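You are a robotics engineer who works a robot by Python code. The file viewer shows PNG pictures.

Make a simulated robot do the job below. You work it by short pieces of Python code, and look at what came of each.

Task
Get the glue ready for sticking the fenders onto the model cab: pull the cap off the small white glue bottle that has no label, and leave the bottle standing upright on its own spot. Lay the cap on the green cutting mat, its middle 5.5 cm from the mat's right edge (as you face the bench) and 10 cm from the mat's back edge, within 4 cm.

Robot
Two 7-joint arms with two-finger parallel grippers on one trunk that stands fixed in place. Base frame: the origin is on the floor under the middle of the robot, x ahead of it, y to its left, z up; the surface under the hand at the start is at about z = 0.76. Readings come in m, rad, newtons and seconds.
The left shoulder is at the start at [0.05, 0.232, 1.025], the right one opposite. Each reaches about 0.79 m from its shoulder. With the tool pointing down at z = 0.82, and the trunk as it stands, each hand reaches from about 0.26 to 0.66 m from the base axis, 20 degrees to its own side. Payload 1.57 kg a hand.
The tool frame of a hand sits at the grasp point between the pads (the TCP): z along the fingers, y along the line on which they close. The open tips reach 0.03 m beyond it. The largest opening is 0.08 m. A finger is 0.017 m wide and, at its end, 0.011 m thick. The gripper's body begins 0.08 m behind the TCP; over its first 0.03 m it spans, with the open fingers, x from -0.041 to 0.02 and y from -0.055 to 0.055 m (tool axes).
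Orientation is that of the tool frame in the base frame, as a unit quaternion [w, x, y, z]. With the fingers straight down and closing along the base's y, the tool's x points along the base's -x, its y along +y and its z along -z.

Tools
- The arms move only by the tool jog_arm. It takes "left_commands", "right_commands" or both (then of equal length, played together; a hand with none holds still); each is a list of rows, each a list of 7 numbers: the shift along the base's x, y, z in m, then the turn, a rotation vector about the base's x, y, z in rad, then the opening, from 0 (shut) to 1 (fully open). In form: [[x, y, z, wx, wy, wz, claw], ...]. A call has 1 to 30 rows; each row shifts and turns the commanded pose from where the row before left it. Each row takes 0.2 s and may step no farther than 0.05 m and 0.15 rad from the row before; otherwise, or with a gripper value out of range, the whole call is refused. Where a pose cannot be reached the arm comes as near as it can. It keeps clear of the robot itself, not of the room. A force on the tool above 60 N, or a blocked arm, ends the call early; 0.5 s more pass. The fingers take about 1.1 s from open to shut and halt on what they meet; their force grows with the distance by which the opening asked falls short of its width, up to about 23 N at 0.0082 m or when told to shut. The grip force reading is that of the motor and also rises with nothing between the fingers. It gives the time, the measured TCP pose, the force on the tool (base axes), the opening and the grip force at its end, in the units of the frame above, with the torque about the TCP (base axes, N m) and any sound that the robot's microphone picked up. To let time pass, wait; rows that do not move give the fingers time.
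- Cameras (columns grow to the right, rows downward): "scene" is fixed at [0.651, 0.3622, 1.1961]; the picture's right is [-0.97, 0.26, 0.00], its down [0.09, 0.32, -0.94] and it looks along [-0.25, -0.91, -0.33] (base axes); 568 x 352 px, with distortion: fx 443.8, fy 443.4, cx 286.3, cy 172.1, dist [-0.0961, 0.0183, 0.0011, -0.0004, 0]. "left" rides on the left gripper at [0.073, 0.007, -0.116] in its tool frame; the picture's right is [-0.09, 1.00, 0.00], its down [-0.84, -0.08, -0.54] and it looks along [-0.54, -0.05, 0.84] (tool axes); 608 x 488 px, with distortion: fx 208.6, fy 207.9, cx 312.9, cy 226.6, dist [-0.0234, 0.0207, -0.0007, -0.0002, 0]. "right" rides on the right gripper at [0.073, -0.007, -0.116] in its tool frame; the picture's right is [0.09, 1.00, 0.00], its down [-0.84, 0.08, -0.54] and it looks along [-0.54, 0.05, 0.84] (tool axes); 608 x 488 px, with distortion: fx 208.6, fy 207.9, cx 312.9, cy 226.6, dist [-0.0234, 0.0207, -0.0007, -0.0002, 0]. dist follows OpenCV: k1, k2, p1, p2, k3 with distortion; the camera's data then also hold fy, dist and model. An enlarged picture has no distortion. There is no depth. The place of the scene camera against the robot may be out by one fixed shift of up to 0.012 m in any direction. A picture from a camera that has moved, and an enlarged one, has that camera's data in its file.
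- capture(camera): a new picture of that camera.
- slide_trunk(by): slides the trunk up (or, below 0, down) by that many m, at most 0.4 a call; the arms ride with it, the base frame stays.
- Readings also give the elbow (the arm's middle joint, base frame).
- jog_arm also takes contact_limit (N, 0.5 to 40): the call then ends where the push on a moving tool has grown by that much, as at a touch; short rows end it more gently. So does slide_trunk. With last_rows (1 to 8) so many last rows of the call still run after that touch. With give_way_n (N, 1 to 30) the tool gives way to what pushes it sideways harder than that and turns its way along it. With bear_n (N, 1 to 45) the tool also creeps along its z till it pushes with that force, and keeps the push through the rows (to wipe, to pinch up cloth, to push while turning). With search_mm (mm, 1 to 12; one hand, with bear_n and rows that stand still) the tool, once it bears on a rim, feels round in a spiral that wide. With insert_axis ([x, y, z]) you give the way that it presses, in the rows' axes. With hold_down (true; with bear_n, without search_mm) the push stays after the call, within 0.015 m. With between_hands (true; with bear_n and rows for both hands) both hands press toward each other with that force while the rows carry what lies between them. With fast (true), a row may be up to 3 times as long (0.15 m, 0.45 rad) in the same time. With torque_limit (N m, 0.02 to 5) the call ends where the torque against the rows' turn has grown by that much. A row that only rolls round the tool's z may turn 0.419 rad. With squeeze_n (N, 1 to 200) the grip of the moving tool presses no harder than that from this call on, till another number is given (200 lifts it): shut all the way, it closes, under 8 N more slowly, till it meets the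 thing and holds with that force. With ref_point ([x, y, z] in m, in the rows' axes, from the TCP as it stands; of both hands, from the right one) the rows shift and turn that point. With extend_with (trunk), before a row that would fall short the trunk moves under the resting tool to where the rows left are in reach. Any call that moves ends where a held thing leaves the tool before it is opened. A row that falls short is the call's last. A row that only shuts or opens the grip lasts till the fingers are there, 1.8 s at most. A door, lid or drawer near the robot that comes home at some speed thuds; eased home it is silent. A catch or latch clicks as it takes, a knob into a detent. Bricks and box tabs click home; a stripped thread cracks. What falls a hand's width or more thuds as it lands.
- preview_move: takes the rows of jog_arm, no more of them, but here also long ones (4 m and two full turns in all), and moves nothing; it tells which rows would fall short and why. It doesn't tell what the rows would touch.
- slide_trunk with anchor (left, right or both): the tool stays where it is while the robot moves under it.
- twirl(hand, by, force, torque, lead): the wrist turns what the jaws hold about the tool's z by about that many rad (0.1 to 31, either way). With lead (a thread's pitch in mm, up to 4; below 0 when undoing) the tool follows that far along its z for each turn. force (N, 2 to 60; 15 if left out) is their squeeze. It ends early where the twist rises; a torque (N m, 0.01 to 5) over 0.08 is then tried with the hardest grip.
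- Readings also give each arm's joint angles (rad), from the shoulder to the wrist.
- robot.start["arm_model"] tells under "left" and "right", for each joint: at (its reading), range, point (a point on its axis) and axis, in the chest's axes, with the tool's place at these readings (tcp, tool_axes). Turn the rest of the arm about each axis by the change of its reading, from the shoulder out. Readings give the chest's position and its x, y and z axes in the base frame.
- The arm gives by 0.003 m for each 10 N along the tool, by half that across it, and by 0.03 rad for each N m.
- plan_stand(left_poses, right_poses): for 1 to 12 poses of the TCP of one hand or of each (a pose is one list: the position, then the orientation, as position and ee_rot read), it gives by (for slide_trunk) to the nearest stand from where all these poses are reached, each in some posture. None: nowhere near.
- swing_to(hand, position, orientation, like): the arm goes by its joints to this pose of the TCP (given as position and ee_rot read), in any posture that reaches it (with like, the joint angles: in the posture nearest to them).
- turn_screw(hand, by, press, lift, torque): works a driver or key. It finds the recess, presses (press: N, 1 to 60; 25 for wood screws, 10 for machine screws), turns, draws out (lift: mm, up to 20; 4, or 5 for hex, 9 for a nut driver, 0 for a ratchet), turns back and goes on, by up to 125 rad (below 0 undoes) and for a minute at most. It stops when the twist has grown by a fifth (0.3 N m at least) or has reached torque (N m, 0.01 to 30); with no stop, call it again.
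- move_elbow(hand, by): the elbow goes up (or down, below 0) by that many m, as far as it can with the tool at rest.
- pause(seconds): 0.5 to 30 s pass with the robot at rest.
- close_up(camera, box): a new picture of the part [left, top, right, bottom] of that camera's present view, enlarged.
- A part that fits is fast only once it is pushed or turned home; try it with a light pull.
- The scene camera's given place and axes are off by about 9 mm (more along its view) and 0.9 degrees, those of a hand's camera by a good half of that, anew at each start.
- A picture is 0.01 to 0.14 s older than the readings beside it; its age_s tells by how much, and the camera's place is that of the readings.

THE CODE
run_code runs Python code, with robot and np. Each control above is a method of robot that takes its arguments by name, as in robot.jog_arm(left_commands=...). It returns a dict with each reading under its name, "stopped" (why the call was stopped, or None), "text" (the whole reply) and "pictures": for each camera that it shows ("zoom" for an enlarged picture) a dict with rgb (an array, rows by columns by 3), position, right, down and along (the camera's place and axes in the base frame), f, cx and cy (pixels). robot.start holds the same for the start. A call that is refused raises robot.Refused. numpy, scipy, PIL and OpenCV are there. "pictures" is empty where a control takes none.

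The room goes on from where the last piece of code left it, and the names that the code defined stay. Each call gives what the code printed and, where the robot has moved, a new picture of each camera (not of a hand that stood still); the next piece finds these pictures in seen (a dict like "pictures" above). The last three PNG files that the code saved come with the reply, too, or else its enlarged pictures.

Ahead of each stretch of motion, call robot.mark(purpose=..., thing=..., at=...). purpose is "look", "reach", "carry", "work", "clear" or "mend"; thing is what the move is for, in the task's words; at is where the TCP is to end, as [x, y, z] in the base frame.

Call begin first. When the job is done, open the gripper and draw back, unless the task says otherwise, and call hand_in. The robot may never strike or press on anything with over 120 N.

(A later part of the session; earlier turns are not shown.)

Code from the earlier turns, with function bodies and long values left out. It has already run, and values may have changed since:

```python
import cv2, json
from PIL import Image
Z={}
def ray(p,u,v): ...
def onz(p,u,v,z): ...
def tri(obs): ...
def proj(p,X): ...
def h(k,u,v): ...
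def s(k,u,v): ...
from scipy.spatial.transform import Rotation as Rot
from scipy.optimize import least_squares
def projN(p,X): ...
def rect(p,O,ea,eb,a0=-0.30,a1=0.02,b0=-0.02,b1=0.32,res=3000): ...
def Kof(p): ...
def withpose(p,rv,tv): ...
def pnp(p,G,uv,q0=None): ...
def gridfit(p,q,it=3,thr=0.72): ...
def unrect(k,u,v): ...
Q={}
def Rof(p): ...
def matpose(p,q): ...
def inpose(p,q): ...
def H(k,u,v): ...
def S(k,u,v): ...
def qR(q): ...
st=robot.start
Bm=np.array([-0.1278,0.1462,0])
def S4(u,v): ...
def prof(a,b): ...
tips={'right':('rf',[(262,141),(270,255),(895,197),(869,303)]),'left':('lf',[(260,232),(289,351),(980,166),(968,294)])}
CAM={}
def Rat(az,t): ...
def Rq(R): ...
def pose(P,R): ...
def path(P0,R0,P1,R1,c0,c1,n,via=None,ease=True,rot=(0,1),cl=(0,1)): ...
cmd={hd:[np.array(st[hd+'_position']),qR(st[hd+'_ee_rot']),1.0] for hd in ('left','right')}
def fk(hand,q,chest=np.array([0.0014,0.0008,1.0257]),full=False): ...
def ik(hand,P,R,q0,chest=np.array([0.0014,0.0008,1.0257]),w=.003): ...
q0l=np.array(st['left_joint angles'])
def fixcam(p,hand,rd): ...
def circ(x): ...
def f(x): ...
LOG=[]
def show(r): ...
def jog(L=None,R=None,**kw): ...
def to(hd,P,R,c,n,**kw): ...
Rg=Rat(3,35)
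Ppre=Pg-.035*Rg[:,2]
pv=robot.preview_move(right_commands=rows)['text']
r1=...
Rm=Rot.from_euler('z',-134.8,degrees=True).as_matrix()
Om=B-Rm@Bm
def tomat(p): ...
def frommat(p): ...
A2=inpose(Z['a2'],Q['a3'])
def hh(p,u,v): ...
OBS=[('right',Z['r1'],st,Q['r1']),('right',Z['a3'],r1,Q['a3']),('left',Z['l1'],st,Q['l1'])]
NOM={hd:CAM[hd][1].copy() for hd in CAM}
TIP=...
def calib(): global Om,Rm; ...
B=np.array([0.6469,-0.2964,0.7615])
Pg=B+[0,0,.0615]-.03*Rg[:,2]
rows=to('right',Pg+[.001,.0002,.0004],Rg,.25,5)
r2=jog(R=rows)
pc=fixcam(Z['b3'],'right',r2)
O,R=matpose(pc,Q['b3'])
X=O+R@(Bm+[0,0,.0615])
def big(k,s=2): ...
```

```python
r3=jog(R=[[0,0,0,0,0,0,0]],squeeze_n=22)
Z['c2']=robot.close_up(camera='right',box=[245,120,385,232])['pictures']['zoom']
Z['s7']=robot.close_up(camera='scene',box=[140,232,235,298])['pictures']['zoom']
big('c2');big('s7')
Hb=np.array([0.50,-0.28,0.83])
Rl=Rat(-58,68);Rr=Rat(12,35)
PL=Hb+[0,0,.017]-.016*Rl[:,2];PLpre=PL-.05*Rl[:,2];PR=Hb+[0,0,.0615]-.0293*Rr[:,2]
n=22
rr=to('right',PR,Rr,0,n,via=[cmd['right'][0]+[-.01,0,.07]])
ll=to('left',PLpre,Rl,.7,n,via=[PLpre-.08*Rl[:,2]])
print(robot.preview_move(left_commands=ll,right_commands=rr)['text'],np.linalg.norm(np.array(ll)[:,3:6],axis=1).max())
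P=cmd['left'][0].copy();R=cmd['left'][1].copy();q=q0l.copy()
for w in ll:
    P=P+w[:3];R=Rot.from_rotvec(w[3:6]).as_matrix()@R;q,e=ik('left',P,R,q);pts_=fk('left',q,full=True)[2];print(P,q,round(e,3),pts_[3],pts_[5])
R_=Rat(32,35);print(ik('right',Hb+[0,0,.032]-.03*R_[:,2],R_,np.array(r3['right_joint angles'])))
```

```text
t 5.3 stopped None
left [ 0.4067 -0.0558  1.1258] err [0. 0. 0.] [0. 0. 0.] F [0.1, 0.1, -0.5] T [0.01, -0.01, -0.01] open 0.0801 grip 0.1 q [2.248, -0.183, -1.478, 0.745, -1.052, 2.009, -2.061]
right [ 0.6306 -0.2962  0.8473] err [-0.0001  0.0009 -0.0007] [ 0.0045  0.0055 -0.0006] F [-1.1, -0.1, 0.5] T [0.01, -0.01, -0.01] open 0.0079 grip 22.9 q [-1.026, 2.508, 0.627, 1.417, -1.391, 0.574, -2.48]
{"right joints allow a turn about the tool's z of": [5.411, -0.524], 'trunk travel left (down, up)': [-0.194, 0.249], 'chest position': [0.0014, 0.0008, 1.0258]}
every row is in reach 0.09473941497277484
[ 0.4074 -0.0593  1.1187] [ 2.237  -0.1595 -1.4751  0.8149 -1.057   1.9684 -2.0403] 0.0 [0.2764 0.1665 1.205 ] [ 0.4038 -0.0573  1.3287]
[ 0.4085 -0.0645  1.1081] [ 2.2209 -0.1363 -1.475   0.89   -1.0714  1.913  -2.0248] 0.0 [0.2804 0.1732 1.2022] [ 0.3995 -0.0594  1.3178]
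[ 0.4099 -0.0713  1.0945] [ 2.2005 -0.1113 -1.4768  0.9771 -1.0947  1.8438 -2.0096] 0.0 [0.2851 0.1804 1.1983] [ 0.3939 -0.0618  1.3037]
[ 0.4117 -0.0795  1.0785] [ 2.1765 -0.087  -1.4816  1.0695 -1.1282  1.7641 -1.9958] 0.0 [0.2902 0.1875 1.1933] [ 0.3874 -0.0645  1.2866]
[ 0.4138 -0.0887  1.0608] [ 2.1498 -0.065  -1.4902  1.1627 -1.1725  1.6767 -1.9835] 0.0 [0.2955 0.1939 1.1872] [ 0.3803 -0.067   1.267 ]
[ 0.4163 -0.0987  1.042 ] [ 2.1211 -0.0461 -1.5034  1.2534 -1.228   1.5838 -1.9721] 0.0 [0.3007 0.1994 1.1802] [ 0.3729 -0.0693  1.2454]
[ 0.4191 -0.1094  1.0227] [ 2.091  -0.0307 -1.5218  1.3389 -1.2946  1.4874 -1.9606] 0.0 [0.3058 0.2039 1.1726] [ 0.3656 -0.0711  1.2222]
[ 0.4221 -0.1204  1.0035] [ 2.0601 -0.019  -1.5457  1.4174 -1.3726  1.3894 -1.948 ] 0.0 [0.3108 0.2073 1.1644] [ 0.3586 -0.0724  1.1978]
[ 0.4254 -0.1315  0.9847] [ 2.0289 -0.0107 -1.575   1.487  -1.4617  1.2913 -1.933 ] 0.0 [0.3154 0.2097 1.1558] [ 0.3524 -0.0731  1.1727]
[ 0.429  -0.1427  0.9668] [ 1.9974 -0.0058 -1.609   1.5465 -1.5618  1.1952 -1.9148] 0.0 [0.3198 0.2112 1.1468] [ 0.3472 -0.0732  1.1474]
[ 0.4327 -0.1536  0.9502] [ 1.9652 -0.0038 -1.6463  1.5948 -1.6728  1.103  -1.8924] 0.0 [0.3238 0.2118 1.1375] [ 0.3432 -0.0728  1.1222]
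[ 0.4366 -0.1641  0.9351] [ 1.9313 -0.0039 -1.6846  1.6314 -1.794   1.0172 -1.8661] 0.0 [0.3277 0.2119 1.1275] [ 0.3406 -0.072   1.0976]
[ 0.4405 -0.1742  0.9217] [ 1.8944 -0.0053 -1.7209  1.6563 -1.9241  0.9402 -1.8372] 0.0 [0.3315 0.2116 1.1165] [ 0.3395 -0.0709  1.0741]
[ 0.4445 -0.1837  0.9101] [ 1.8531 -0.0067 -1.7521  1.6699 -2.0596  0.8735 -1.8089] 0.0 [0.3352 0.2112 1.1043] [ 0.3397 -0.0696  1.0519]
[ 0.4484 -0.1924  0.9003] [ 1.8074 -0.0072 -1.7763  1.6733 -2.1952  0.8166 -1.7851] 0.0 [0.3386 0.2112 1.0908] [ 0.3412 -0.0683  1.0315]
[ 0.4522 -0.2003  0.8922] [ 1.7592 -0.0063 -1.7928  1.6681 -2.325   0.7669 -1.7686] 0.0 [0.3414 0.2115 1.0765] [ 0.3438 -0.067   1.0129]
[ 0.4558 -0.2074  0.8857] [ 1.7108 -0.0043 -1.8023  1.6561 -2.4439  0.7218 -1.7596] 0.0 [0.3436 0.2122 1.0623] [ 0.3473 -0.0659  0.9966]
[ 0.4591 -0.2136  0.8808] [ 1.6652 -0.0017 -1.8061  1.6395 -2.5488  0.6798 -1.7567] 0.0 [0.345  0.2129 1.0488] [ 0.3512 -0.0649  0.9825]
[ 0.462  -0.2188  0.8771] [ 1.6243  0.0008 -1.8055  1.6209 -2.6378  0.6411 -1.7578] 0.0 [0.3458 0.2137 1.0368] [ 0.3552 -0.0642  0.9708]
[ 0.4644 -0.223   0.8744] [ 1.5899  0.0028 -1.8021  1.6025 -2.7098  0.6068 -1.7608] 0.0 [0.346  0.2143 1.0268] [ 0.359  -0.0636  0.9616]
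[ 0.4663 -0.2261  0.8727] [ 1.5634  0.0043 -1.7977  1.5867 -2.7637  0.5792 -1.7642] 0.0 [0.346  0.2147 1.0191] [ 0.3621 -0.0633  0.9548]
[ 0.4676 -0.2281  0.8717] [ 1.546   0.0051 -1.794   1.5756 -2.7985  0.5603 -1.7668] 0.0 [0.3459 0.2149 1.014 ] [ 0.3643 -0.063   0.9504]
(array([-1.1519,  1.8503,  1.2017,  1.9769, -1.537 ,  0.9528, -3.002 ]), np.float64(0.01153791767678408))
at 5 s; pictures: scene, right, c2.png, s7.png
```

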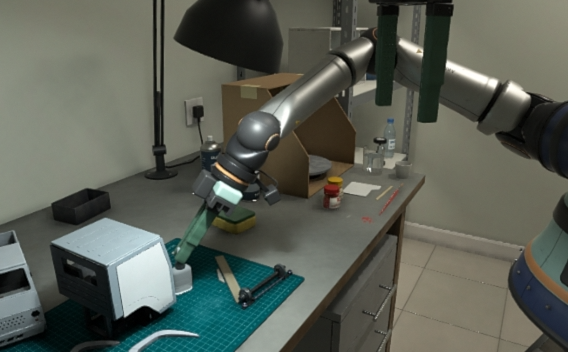

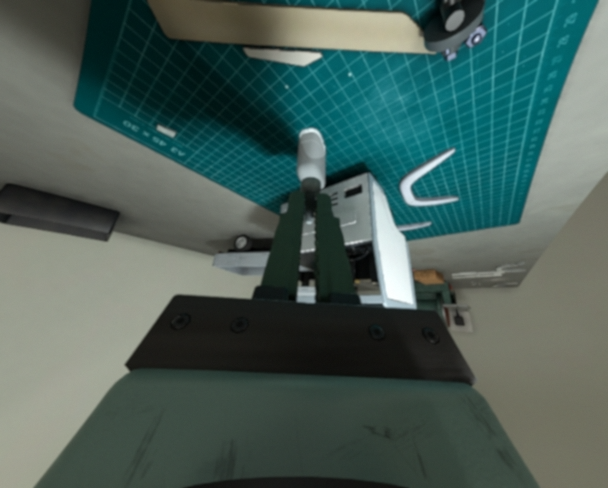

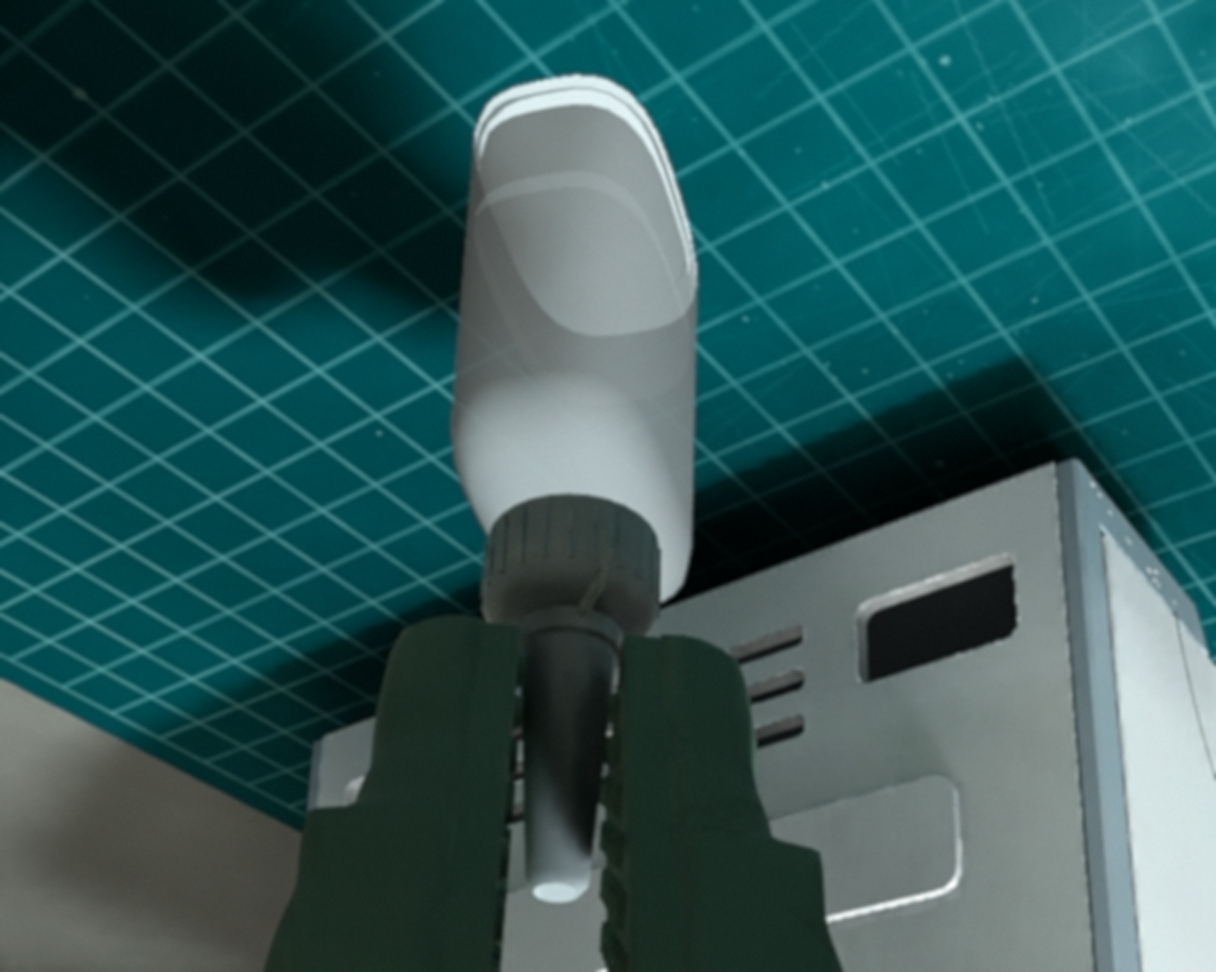

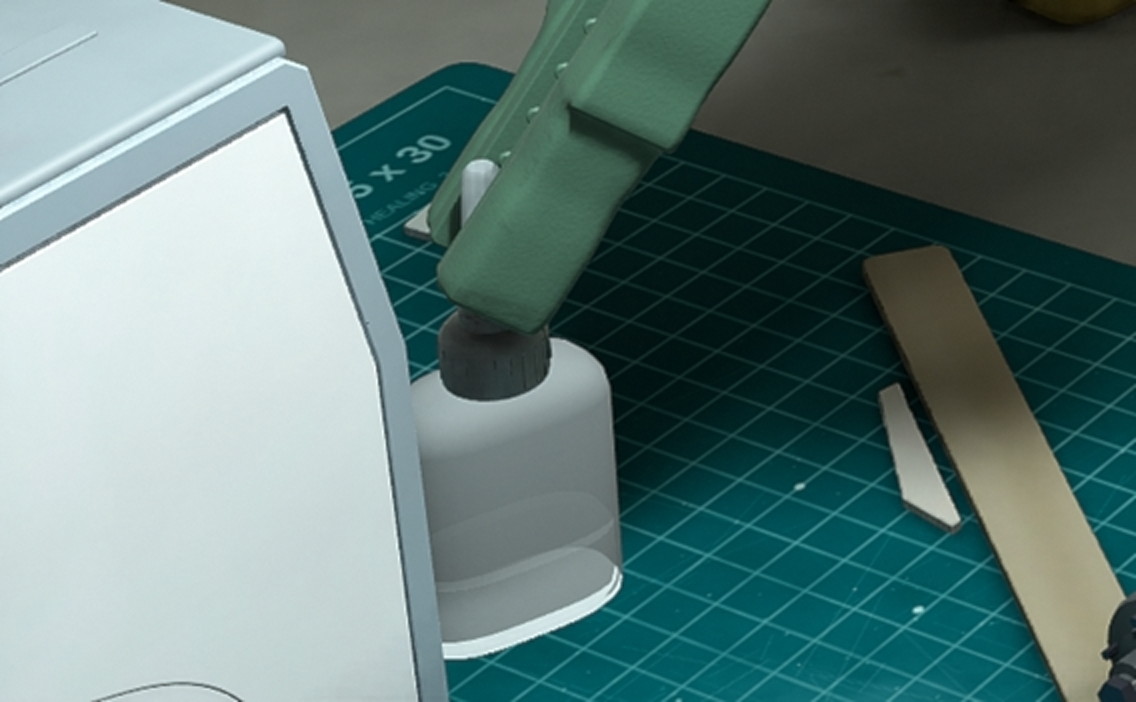

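```python
def B2(p,u,v): return (p,(u+.5)/2-.5,(v+.5)/2-.5)
C2=inpose(Z['c2'],Q['b3'])
p1=[onz(*B2(C2,*uv),0)[:2]-Bm[:2] for uv in [(476,118),(490,96),(520,83),(580,73),(620,82),(645,108),(668,160),(688,218),(697,260)]]
p2=[onz(*S4(*uv),0)[:2]-Bm[:2] for uv in [(335,978),(380,977),(450,962),(520,935),(600,897),(635,872),(648,840)]]
pts=np.array(p1+p2)
def f(x):
    c,s_=np.cos(x[0]),np.sin(x[0]);u=pts@[c,s_];v=pts@[-s_,c];return (np.abs(u/x[1])**x[3]+np.abs(v/x[2])**x[3])**(1/x[3])-1
r=least_squares(f,[-.4,.016,.009,3]);print(r.x,np.degrees(r.x[0])-135+180)
qr=np.array(r3['right_joint angles'])
for Hb in (np.array([0.50,-0.28,0.83]),np.array([0.49,-0.25,0.83])):
  for az in (-66,-62):
    Rl=Rat(az,68);print(Hb,az,ik('left',Hb+[0,0,.017]-.016*Rl[:,2],Rl,q0l))
    for t in (35,42):
        R_=Rat(az+90,t);print('   ',t,ik('right',Hb+[0,0,.032]-.03*R_[:,2],R_,qr))
for az,t in ((15,35),(15,42),(20,42)):
    R_=Rat(az,t);print(az,t,ik('right',B+[0,0,.032]-.03*R_[:,2],R_,qr))
```

```text
[-0.3559  0.0166  0.0092  3.1579] 24.610929307824563
[ 0.5  -0.28  0.83] -66 (array([ 1.3278, -0.0971, -1.5842,  1.245 , -2.3346,  0.3715, -2.565 ]), np.float64(4.82088656129318e-05))
    35 (array([-0.6226,  2.0186,  0.5483,  2.0251, -1.5077,  0.7246, -2.7741]), np.float64(1.976710180547566e-05))
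    42 (array([-0.6486,  1.8811,  0.5743,  2.1004, -1.6983,  0.6713, -2.704 ]), np.float64(2.4860787501668696e-05))
[ 0.5  -0.28  0.83] -62 (array([ 1.3002, -0.1072, -1.5602,  1.2793, -2.5316,  0.4568, -2.3836]), np.float64(5.198984505465308e-05))
    35 (array([-0.6625,  1.9847,  0.5992,  1.9964, -1.4448,  0.7452, -2.9186]), np.float64(1.941447099015086e-05))
    42 (array([-0.6755,  1.8586,  0.6063,  2.0661, -1.5924,  0.669 , -2.878 ]), np.float64(2.341542598876737e-05))
[ 0.49 -0.25  0.83] -66 (array([ 1.2865,  0.0176, -1.541 ,  1.4084, -2.407 ,  0.4297, -2.5407]), np.float64(4.8465695988512066e-05))
    35 (array([-0.6061,  2.1002,  0.5292,  2.0993, -1.572 ,  0.6822, -2.6069]), np.float64(1.9871840567031754e-05))
    42 (array([-0.6552,  1.9513,  0.5765,  2.1779, -1.8074,  0.6587, -2.5065]), np.float64(2.6538058436875424e-05))
[ 0.49 -0.25  0.83] -62 (array([ 1.2668,  0.0054, -1.5303,  1.4414, -2.5803,  0.511 , -2.3696]), np.float64(5.1466398414608045e-05))
    35 (array([-0.6343,  2.0628,  0.5651,  2.0737, -1.5047,  0.6947, -2.7586]), np.float64(1.863830004185118e-05))
    42 (array([-0.6477,  1.9361,  0.5652,  2.147 , -1.6978,  0.6295, -2.6801]), np.float64(2.3851749163898434e-05))
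15 35 (array([-1.1519,  2.415 ,  0.7257,  1.3666, -1.27  ,  0.5233, -2.8907]), np.float64(2.1193603384279595e-05))
15 42 (array([-1.1132,  2.3802,  0.635 ,  1.4727, -1.4778,  0.3316, -2.6807]), np.float64(7.410781408901218e-06))
20 42 (array([-1.1519,  2.3412,  0.6965,  1.4344, -1.2691,  0.3505, -3.002 ]), np.float64(0.0018376889888490106))
at 5 s; pictures: none, as the robot has not moved
```

```python
Hb=np.array([0.495,-0.26,0.83])
Rl=Rat(-65.5,68);Rr=Rg
PL=Hb+[0,0,.017]-.016*Rl[:,2];PLpre=PL-.05*Rl[:,2];PR=Hb+[0,0,.0615]-.0293*Rr[:,2]
robot.mark(purpose='carry',thing='glue bottle, to the left hand that will hold it',at=PR.tolist())
r4=jog(R=to('right',cmd['right'][0]+[0,0,.025],Rg,0,5))
Z['d2']=robot.close_up(camera='right',box=[245,120,385,232])['pictures']['zoom']
Z['s8']=robot.close_up(camera='scene',box=[130,220,245,298])['pictures']['zoom']
big('d2',1);big('s8',1)
```

```text
t 6.6 stopped None
left [ 0.4067 -0.0559  1.1258] err [ 0.     -0.0001  0.    ] [0. 0. 0.] F [0.3, 0.6, -0.4] T [0.04, 0.03, 0.0] open 0.0801 grip 0.0 q [2.248, -0.183, -1.478, 0.745, -1.052, 2.009, -2.061]
right [ 0.6304 -0.2959  0.873 ] err [-0.0003  0.0012  0.    ] [ 0.0045  0.0055 -0.0006] F [-0.3, -0.7, 0.4] T [0.01, -0.01, 0.01] open 0.0086 grip 0.1 q [-0.984, 2.498, 0.648, 1.417, -1.349, 0.628, -2.525]
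{"right joints allow a turn about the tool's z of": [5.585, -0.524], 'trunk travel left (down, up)': [-0.194, 0.249], 'chest position': [0.0014, 0.0008, 1.0258]}
at 7 s; pictures: scene, right, d2.png, s8.png
```

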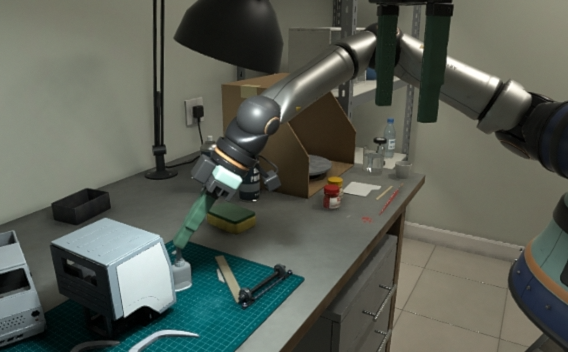

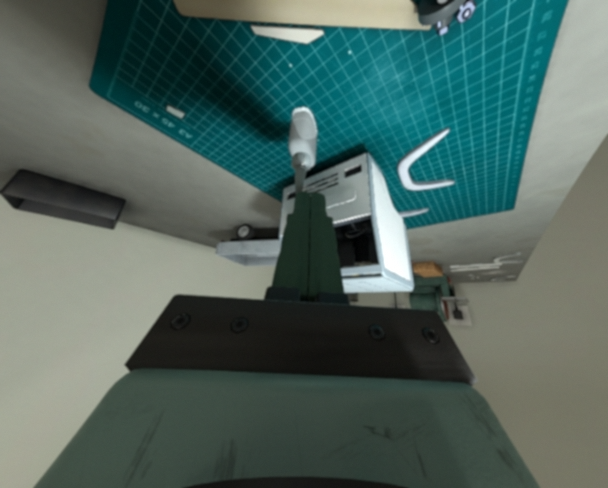

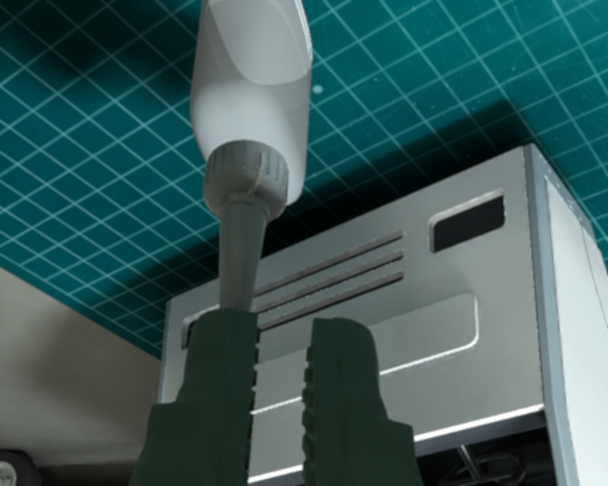

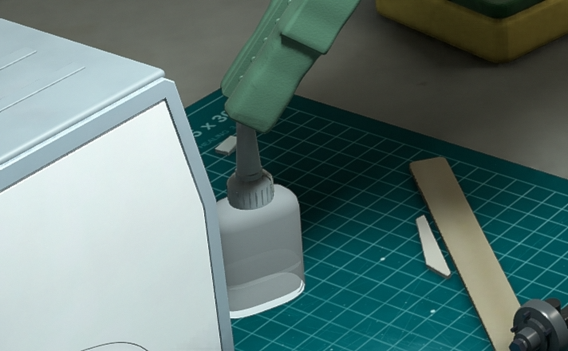

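```python
print(r3['text']);print(r4['text'])
c=robot.capture(camera='right');print(c['text'])
Z['e2']=robot.close_up(camera='right',box=[235,90,385,210])['pictures']['zoom']
Z['e3']=robot.close_up(camera='right',box=[150,10,470,240])['pictures']['zoom']
Z['s9']=robot.close_up(camera='scene',box=[140,232,235,298])['pictures']['zoom']
big('e2');big('s9');big('s8')
```

```text
t: 5.3
left_position: [0.4067, -0.0558, 1.1258]
left_ee_rot: [0.0, 0.0, 1.0, 0.0]
left_wrist_force: [0.1, 0.1, -0.5]
left_mean force: [-0.07, 0.2, 0.23]
left_ft_torque: [0.01, -0.01, -0.01]
left_opening: 0.0801
left_gripper_force: 0.1
left_joint angles: [2.248, -0.183, -1.478, 0.745, -1.052, 2.009, -2.061]
left_elbow: [0.2727, 0.1574, 1.2058]
right_position: [0.6306, -0.2962, 0.8473]
right_ee_rot: [0.298, -0.024, 0.954, 0.01]
right_wrist_force: [-1.1, -0.1, 0.5]
right_mean force: [0.02, 0.25, 0.17]
right_ft_torque: [0.01, -0.01, -0.01]
right_opening: 0.0079
right_gripper_force: 22.9
right_joint angles: [-1.026, 2.508, 0.627, 1.417, -1.391, 0.574, -2.48]
right_elbow: [0.2669, -0.399, 1.1398]
right joints allow a turn about the tool's z of: [5.411, -0.524]
trunk travel left (down, up): [-0.194, 0.249]
chest position: [0.0014, 0.0008, 1.0258]
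chest axes: [[1.0, 0.0, 0.0], [0.0, 1.0, 0.0], [0.0, 0.0, 1.0]]
t: 6.6
left_position: [0.4067, -0.0559, 1.1258]
left_ee_rot: [0.0, 0.0, 1.0, 0.0]
left_wrist_force: [0.3, 0.6, -0.4]
left_ft_torque: [0.04, 0.03, 0.0]
left_opening: 0.0801
left_gripper_force: 0.0
left_joint angles: [2.248, -0.183, -1.478, 0.745, -1.052, 2.009, -2.061]
left_elbow: [0.2727, 0.1574, 1.2058]
right_position: [0.6304, -0.2959, 0.873]
right_ee_rot: [0.298, -0.024, 0.954, 0.01]
right_wrist_force: [-0.3, -0.7, 0.4]
right_ft_torque: [0.01, -0.01, 0.01]
right_opening: 0.0086
right_gripper_force: 0.1
right_joint angles: [-0.984, 2.498, 0.648, 1.417, -1.349, 0.628, -2.525]
right_elbow: [0.2605, -0.3992, 1.1453]
right joints allow a turn about the tool's z of: [5.585, -0.524]
trunk travel left (down, up): [-0.194, 0.249]
chest position: [0.0014, 0.0008, 1.0258]
chest axes: [[1.0, 0.0, 0.0], [0.0, 1.0, 0.0], [0.0, 0.0, 1.0]]
taken
at 7 s; pictures: e2.png, s9.png, s8.png
```

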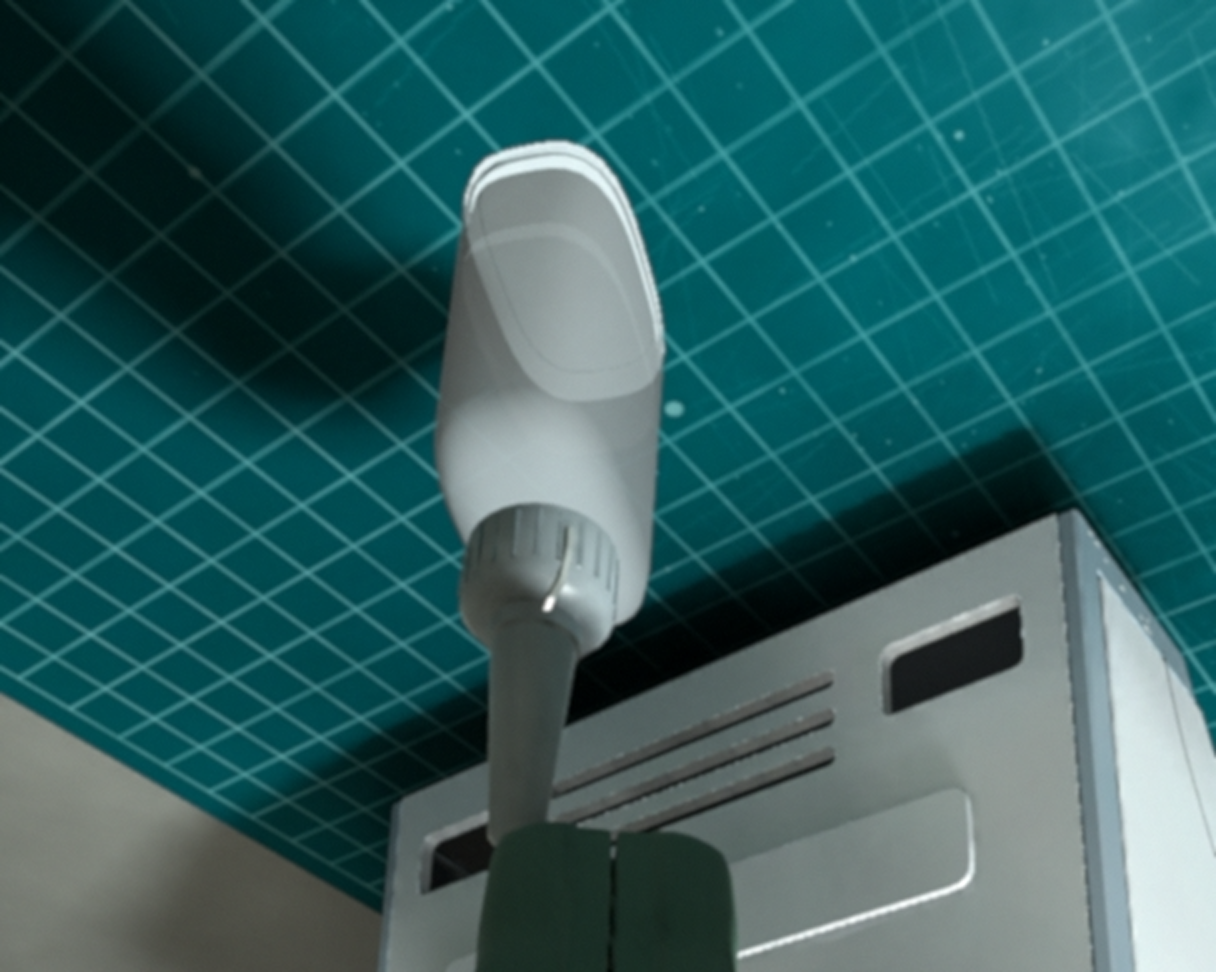

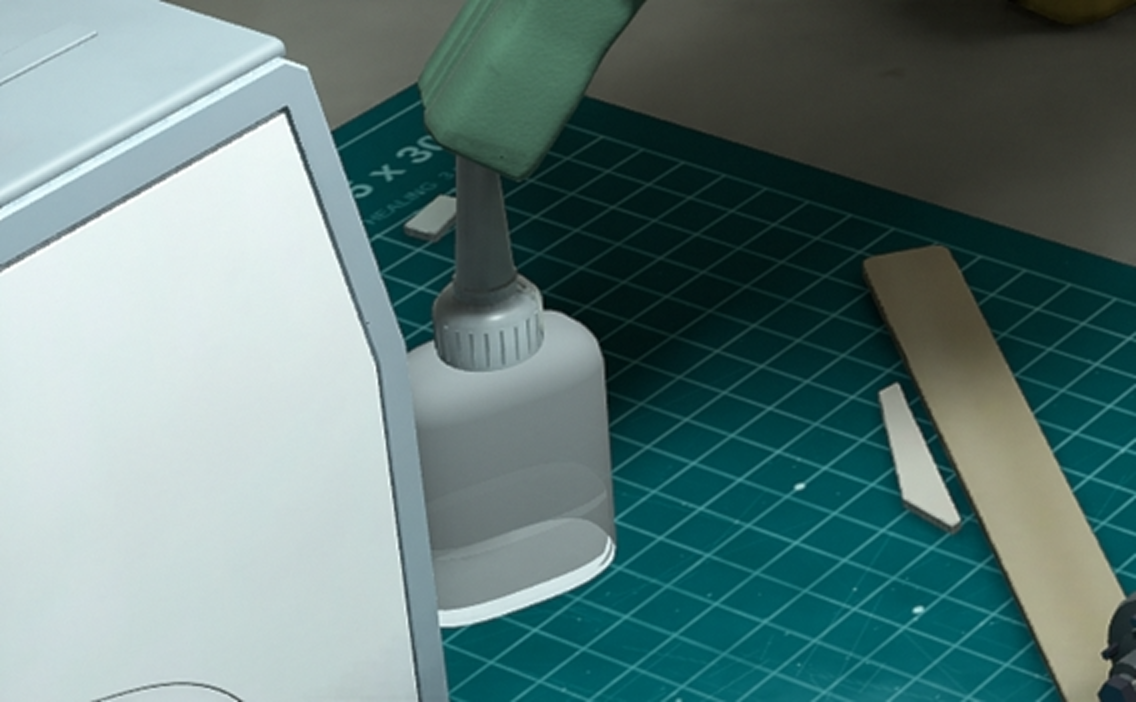

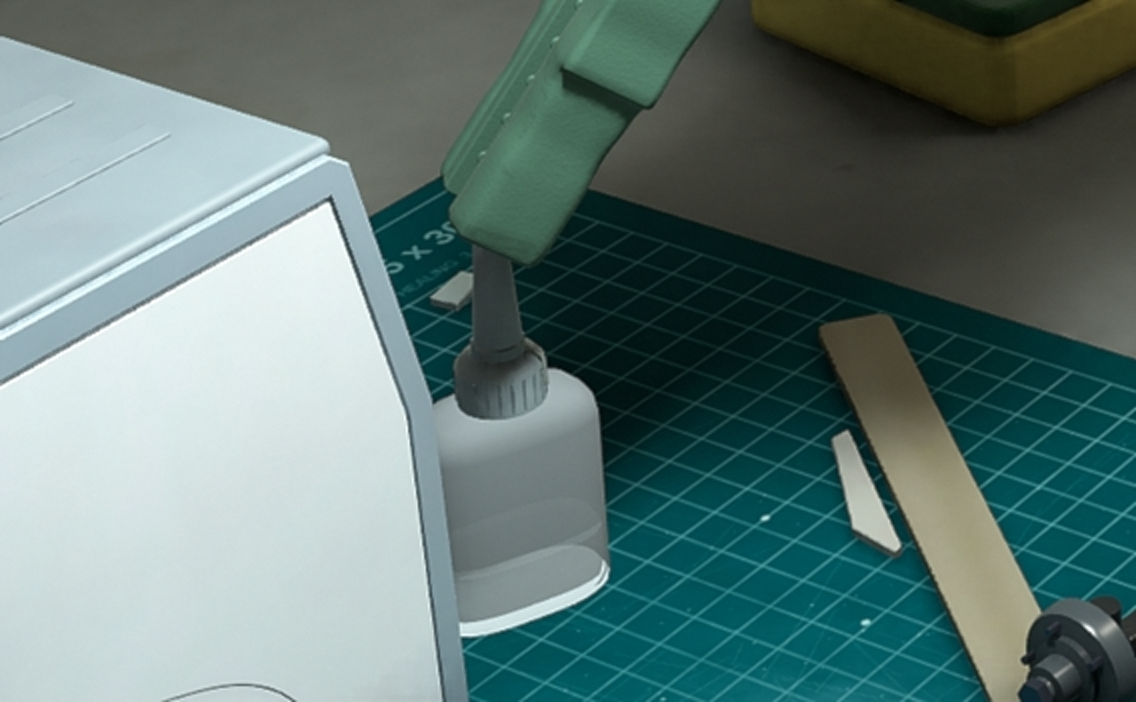

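```python
Q['e3']=gridfit(Z['e3'],tomat(fixcam(Z['e3'],'right',r4)),4)
OBS.append(('right',Z['e3'],r4,Q['e3']));calib()
E2=inpose(Z['e2'],Q['e3']);S9=inpose(Z['s9'],Q['s1'])
p1=[onz(*B2(E2,*uv),0)[:2] for uv in [(465,188),(478,163),(505,149),(560,139),(598,149),(622,185),(640,230),(657,290),(665,340)]]
p2=[onz(*B2(S9,*uv),0)[:2] for uv in [(442,627),(470,625),(510,613),(560,593),(595,576),(611,564),(616,550)]]
pts=np.array(p1+p2)
def f(x):
    c,s_=np.cos(x[0]),np.sin(x[0]);u=(pts-x[1:3])@[c,s_];v=(pts-x[1:3])@[-s_,c];return (np.abs(u/.0166)**3.15+np.abs(v/.0092)**3.15)**(1/3.15)-1
r=least_squares(f,[-.4,Bm[0]+.004,Bm[1]+.004]);print(r.x,np.degrees(r.x[0])-135+180,r.fun)
X,e=tri([B2(E2,535,641),B2(S9,485,282)]);print(X,e)
pc=fixcam(Z['e3'],'right',r4);O,R=matpose(pc,Q['e3']);print(O+R@X,O+R@np.r_[r.x[1:3],0])
def wire():
    t=np.linspace(0,2*np.pi,60);L=[]
    se=np.c_[.0166*np.sign(np.cos(t))*np.abs(np.cos(t))**(2/3.15),.0092*np.sign(np.sin(t))*np.abs(np.sin(t))**(2/3.15)]
    for z in (0,.036): L.append(np.c_[se,np.full(60,z)])
    for rr_,z in ((.0085,.0445),(.0085,.050),(.005,.0555),(.003,.0786),(.0022,.0801)): L.append(np.c_[rr_*np.cos(t),rr_*np.sin(t),np.full(60,z)])
    return L
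def overlay(p,P,R,name,s=2):
    im=cv2.resize(p['rgb'],None,fx=s,fy=s,interpolation=cv2.INTER_CUBIC)
    for c in wire():
        uv=(projN(p,c@R.T+P)+.5)*s-.5;cv2.polylines(im,[np.round(uv*16).astype(np.int32)],True,(255,60,60),1,cv2.LINE_AA,4)
    Image.fromarray(im).save(name)
Bm2=np.r_[(X[:2]+r.x[1:3])/2,0];yaw2=r.x[0]
overlay(E2,Bm2,Rot.from_euler('z',yaw2).as_matrix(),'o1.png');overlay(S9,Bm2,Rot.from_euler('z',yaw2).as_matrix(),'o2.png')
```

```text
n 388 rms 0.12084863581316302
[ 0.072  -0.0037 -0.1216  0.0044  0.0039 -0.0001  0.0682  0.0002 -0.1009
 -0.0002  0.001   0.0067  0.453  -0.2827  0.7624 -2.3558  0.008   0.0007
  0.0289]
[-0.1 -0.5  0.  -0.3 -1.3  0.3 -0.5 -0.8 -0.6 -0.4 -0.4 -0.8 -0.4  0.8
  0.4  0.5  0.1  0.   0.4 -0.1 -0.6  0.6  0.7  0.   0.6  0.6  0.8  0.4
  1.   0.2  1.1 -0.3 -0.6 -0.7 -0.1 -0.7  0.1  1.  -0.6 -0.5  0.4  0.
 -0.2  0.7  0.6 -0.3 -0.3  0.8 -0.3 -0.2  0.4  0.4 -0.  -0.   0.1  0.7
  0.7 -0.5]
bottle [ 0.6467 -0.2956  0.7624]
[-0.3711 -0.1213  0.1531] 23.73742928256189 [ 0.0336 -0.0206 -0.0445 -0.0405  0.033   0.0327  0.0343  0.0106  0.0604
 -0.0418 -0.034  -0.0256 -0.035  -0.025   0.0071  0.0512]
[-0.1216  0.153   0.0546] [0.0003, 0.0003]
[ 0.6474 -0.3043  0.8173] [ 0.647  -0.3045  0.7627]
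at 7 s; pictures: o1.png, o2.png
```

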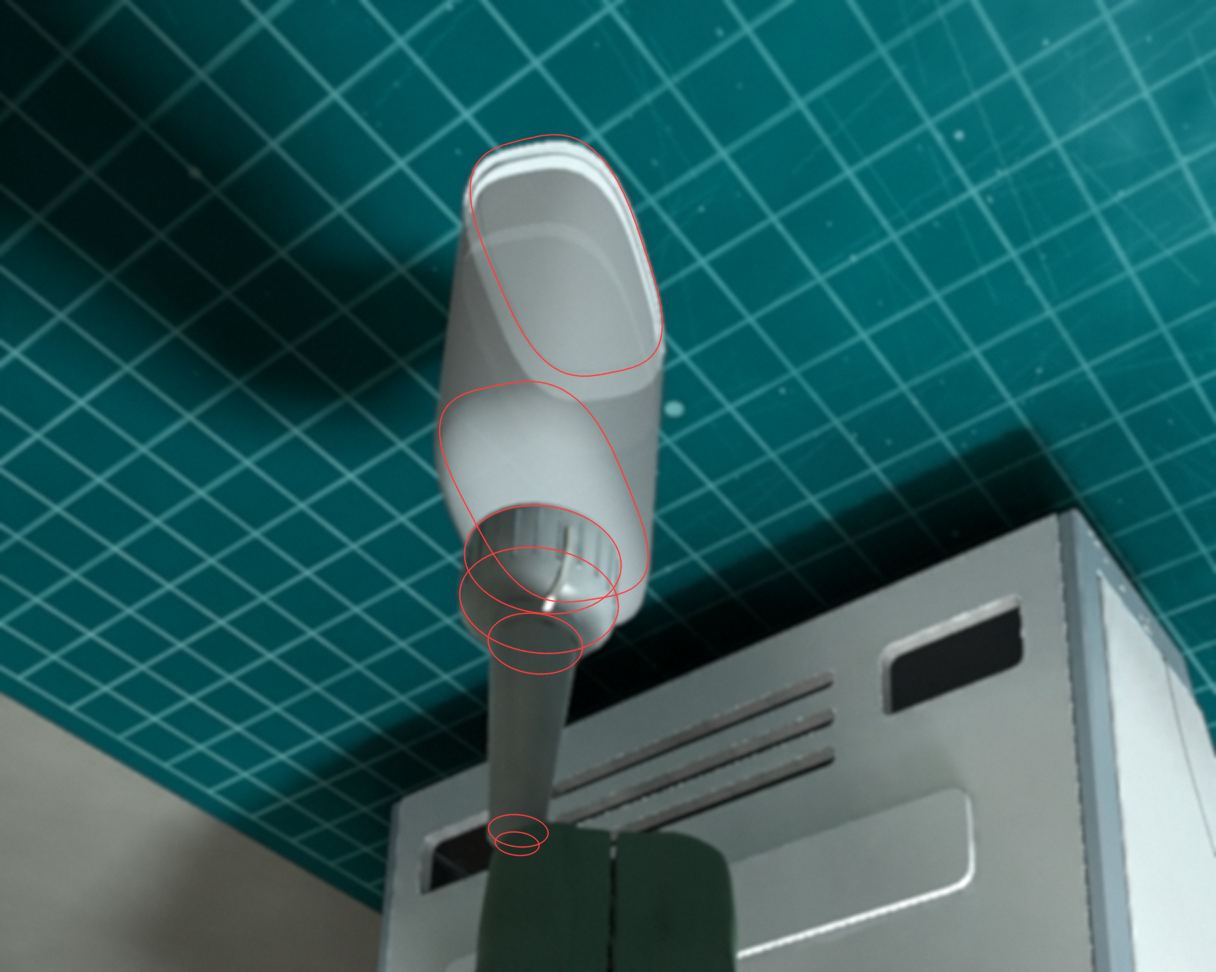

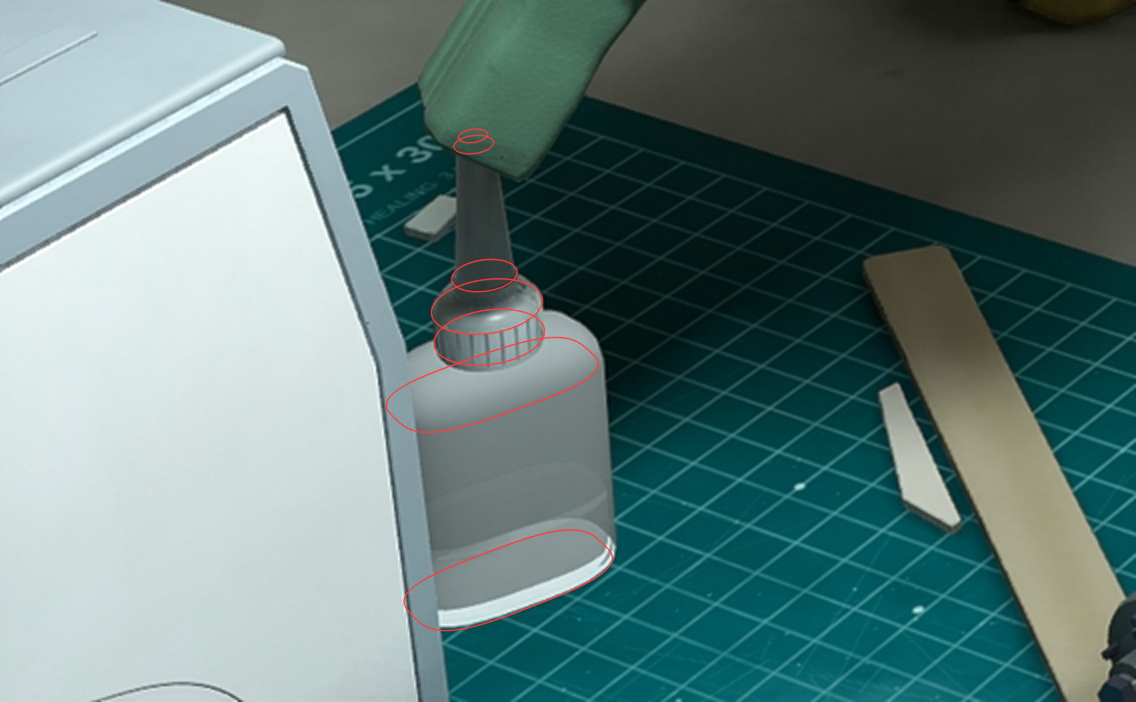

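```python
B=np.array([0.6469,-0.2956,0.7622])
Bn=np.array([0.6472,-0.3044,0.7622])
Pg=Bn+[.001,0,.0603]-.029*Rg[:,2]
robot.mark(purpose='mend',thing='cap of the glue bottle, which slipped from the fingers',at=Pg.tolist())
Pc=Pg+[.0002,-.0006,.0005]
P0=cmd['right'][0]
mid=np.array([Pc[0],Pc[1],P0[2]+.001])
rows=path(P0,Rg,mid,Rg,.28,.28,3,ease=False)+path(mid,Rg,Pc,Rg,.28,.28,5)
r5=jog(R=rows,squeeze_n=200)
Z['f2']=robot.close_up(camera='right',box=[255,150,365,238])['pictures']['zoom']
Z['f3']=robot.close_up(camera='right',box=[150,10,470,240])['pictures']['zoom']
Z['s10']=robot.close_up(camera='scene',box=[140,232,235,298])['pictures']['zoom']
Q['f3']=gridfit(Z['f3'],tomat(fixcam(Z['f3'],'right',r5)),4)
pc=fixcam(Z['f3'],'right',r5);O,R=matpose(pc,Q['f3']);X=O+R@(Bm2+[0,0,.0603]);print('cap point',X,'in tool',qR(r5['right_ee_rot']).T@(X-r5['right_position']))
big('f2');big('s10')
overlay(inpose(Z['d2'],Q['e3']),Bm2,Rot.from_euler('z',yaw2).as_matrix(),'o1.png')
```

```text
t 8.8 stopped None
left [ 0.4067 -0.0559  1.1258] err [ 0.     -0.0001  0.    ] [0. 0. 0.] F [-0.3, 0.0, -0.9] T [-0.01, -0.03, -0.02] open 0.0801 grip 0.0 q [2.248, -0.183, -1.478, 0.745, -1.052, 2.009, -2.061]
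right [ 0.6309 -0.306   0.8462] err [-0.0009 -0.0001 -0.0006] [ 0.0045  0.0055 -0.0006] F [0.2, -0.2, -0.5] T [-0.01, 0.01, -0.01] open 0.0222 grip 0.1 q [-1.035, 2.492, 0.625, 1.4, -1.372, 0.569, -2.522]
{"right joints allow a turn about the tool's z of": [5.585, -0.524], 'trunk travel left (down, up)': [-0.194, 0.249], 'chest position': [0.0014, 0.0008, 1.0258]}
n 347 rms 0.12509803588101984
cap point [ 0.646  -0.3053  0.8223] in tool [ 0.0012 -0.0002  0.0283]
at 9 s; pictures: scene, right, f2.png, s10.png, o1.png
```

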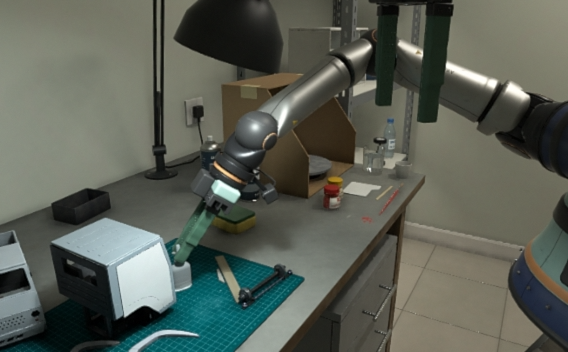

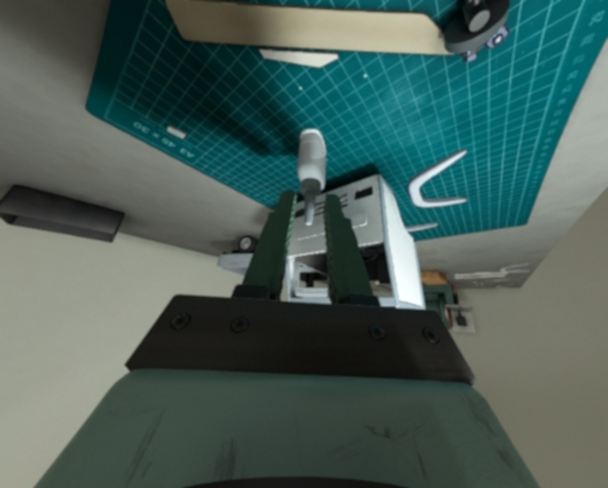

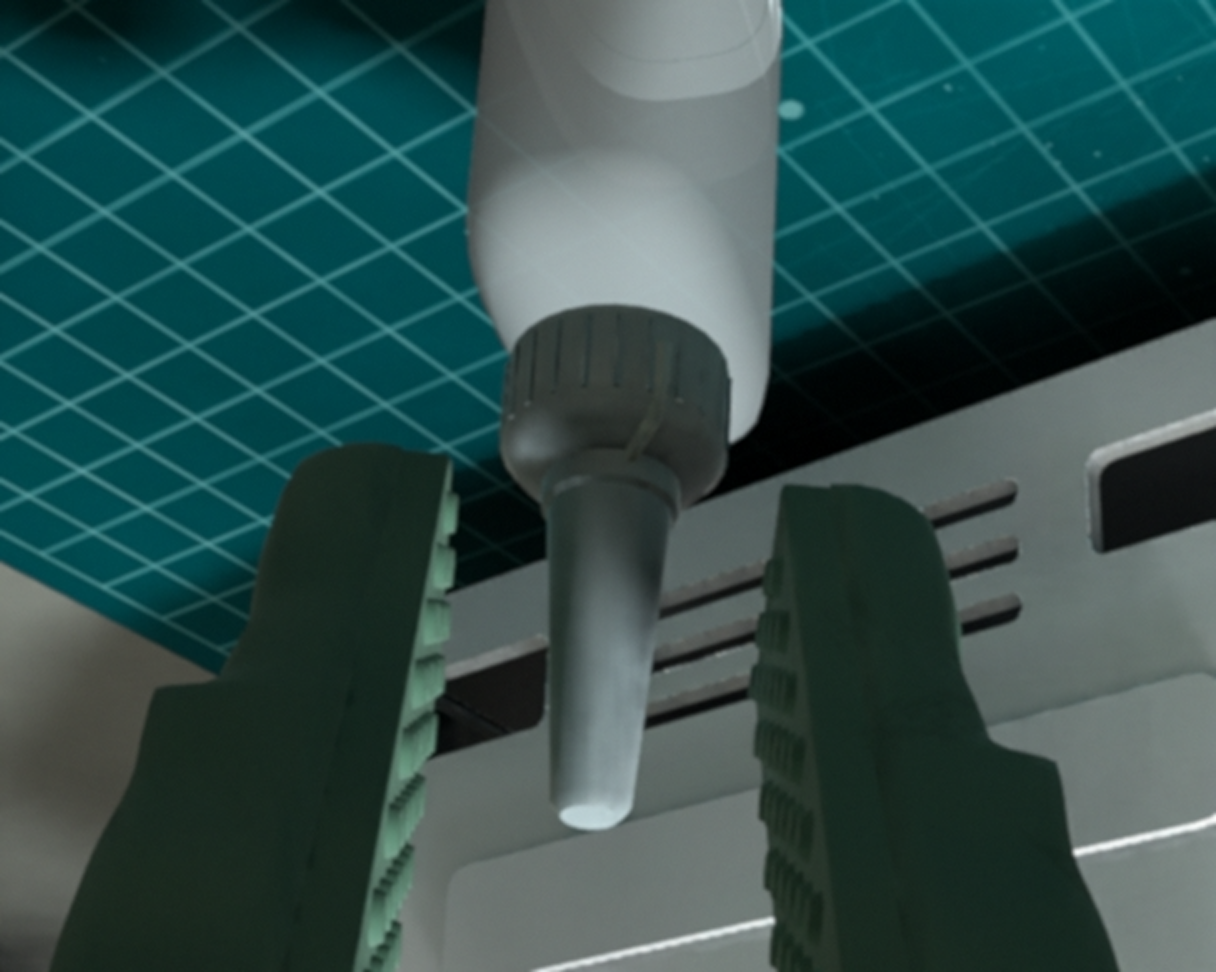

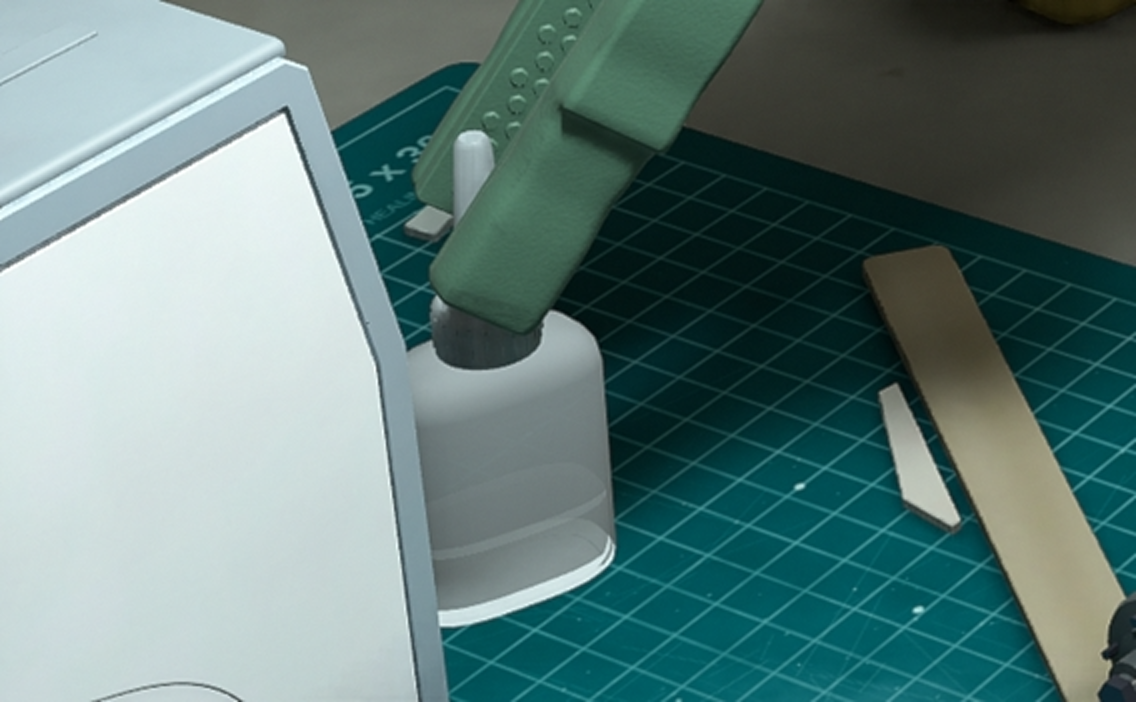

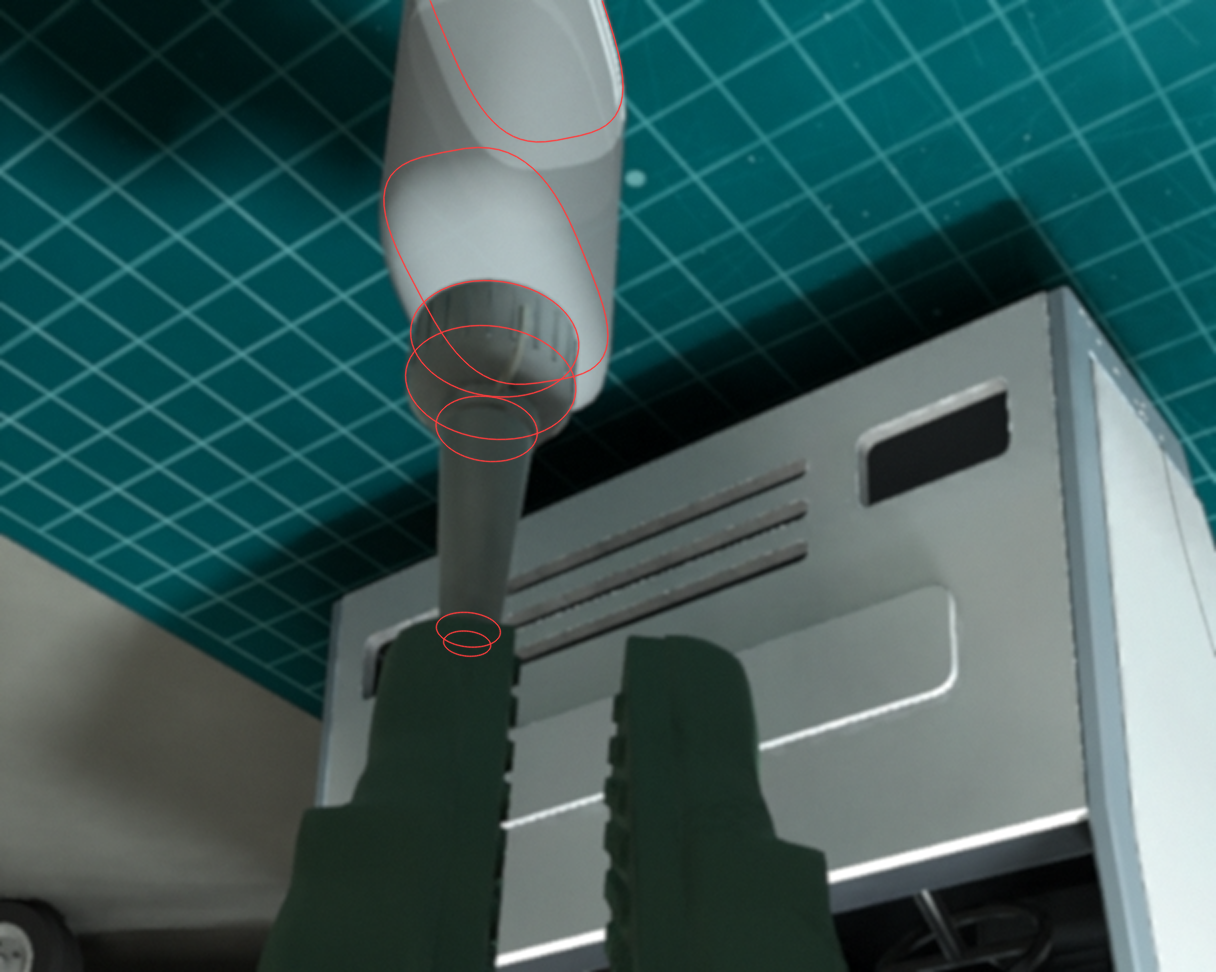

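```python
r6=jog(R=[[0,0,0,0,0,0,0]])
if r6['right_gripper_force']>15 and r6['right_opening']>.005:
    robot.mark(purpose='carry',thing='glue bottle, to the left hand that will hold it',at=PR.tolist())
    r7=jog(R=to('right',cmd['right'][0]+[0,0,.007],Rg,0,4))
    Z['g2']=robot.close_up(camera='right',box=[245,120,385,232])['pictures']['zoom']
    Z['s11']=robot.close_up(camera='scene',box=[140,232,235,298])['pictures']['zoom']
    big('g2');big('s11')
```

```text
t 9.6 stopped None
left [ 0.4067 -0.0558  1.1258] err [0. 0. 0.] [0. 0. 0.] F [0.7, 0.1, -0.7] T [-0.01, 0.0, 0.01] open 0.0801 grip 0.0 q [2.248, -0.183, -1.478, 0.745, -1.052, 2.009, -2.061]
right [ 0.6308 -0.3061  0.8461] err [-0.001  -0.0002 -0.0007] [ 0.0045  0.0055 -0.0006] F [-0.2, -0.5, -0.1] T [0.03, 0.03, 0.01] open 0.0082 grip 23.0 q [-1.035, 2.492, 0.625, 1.4, -1.372, 0.569, -2.522]
{"right joints allow a turn about the tool's z of": [5.585, -0.524], 'trunk travel left (down, up)': [-0.194, 0.249], 'chest position': [0.0014, 0.0008, 1.0258]}
t 10.7 stopped None
left [ 0.4067 -0.0558  1.1258] err [0. 0. 0.] [0. 0. 0.] F [0.0, -0.4, 0.6] T [-0.01, 0.04, -0.03] open 0.0801 grip 0.1 q [2.248, -0.183, -1.478, 0.745, -1.052, 2.009, -2.061]
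right [ 0.6306 -0.3061  0.8546] err [-0.0012 -0.0002  0.0008] [ 0.0045  0.0055 -0.0006] F [-0.3, -1.0, -0.9] T [-0.02, -0.01, 0.01] open 0.0082 grip 22.9 q [-1.021, 2.489, 0.632, 1.401, -1.36, 0.586, -2.534]
{"right joints allow a turn about the tool's z of": [5.585, -0.524], 'trunk travel left (down, up)': [-0.194, 0.249], 'chest position': [0.0014, 0.0008, 1.0258]}
at 11 s; pictures: scene, right, g2.png, s11.png
```

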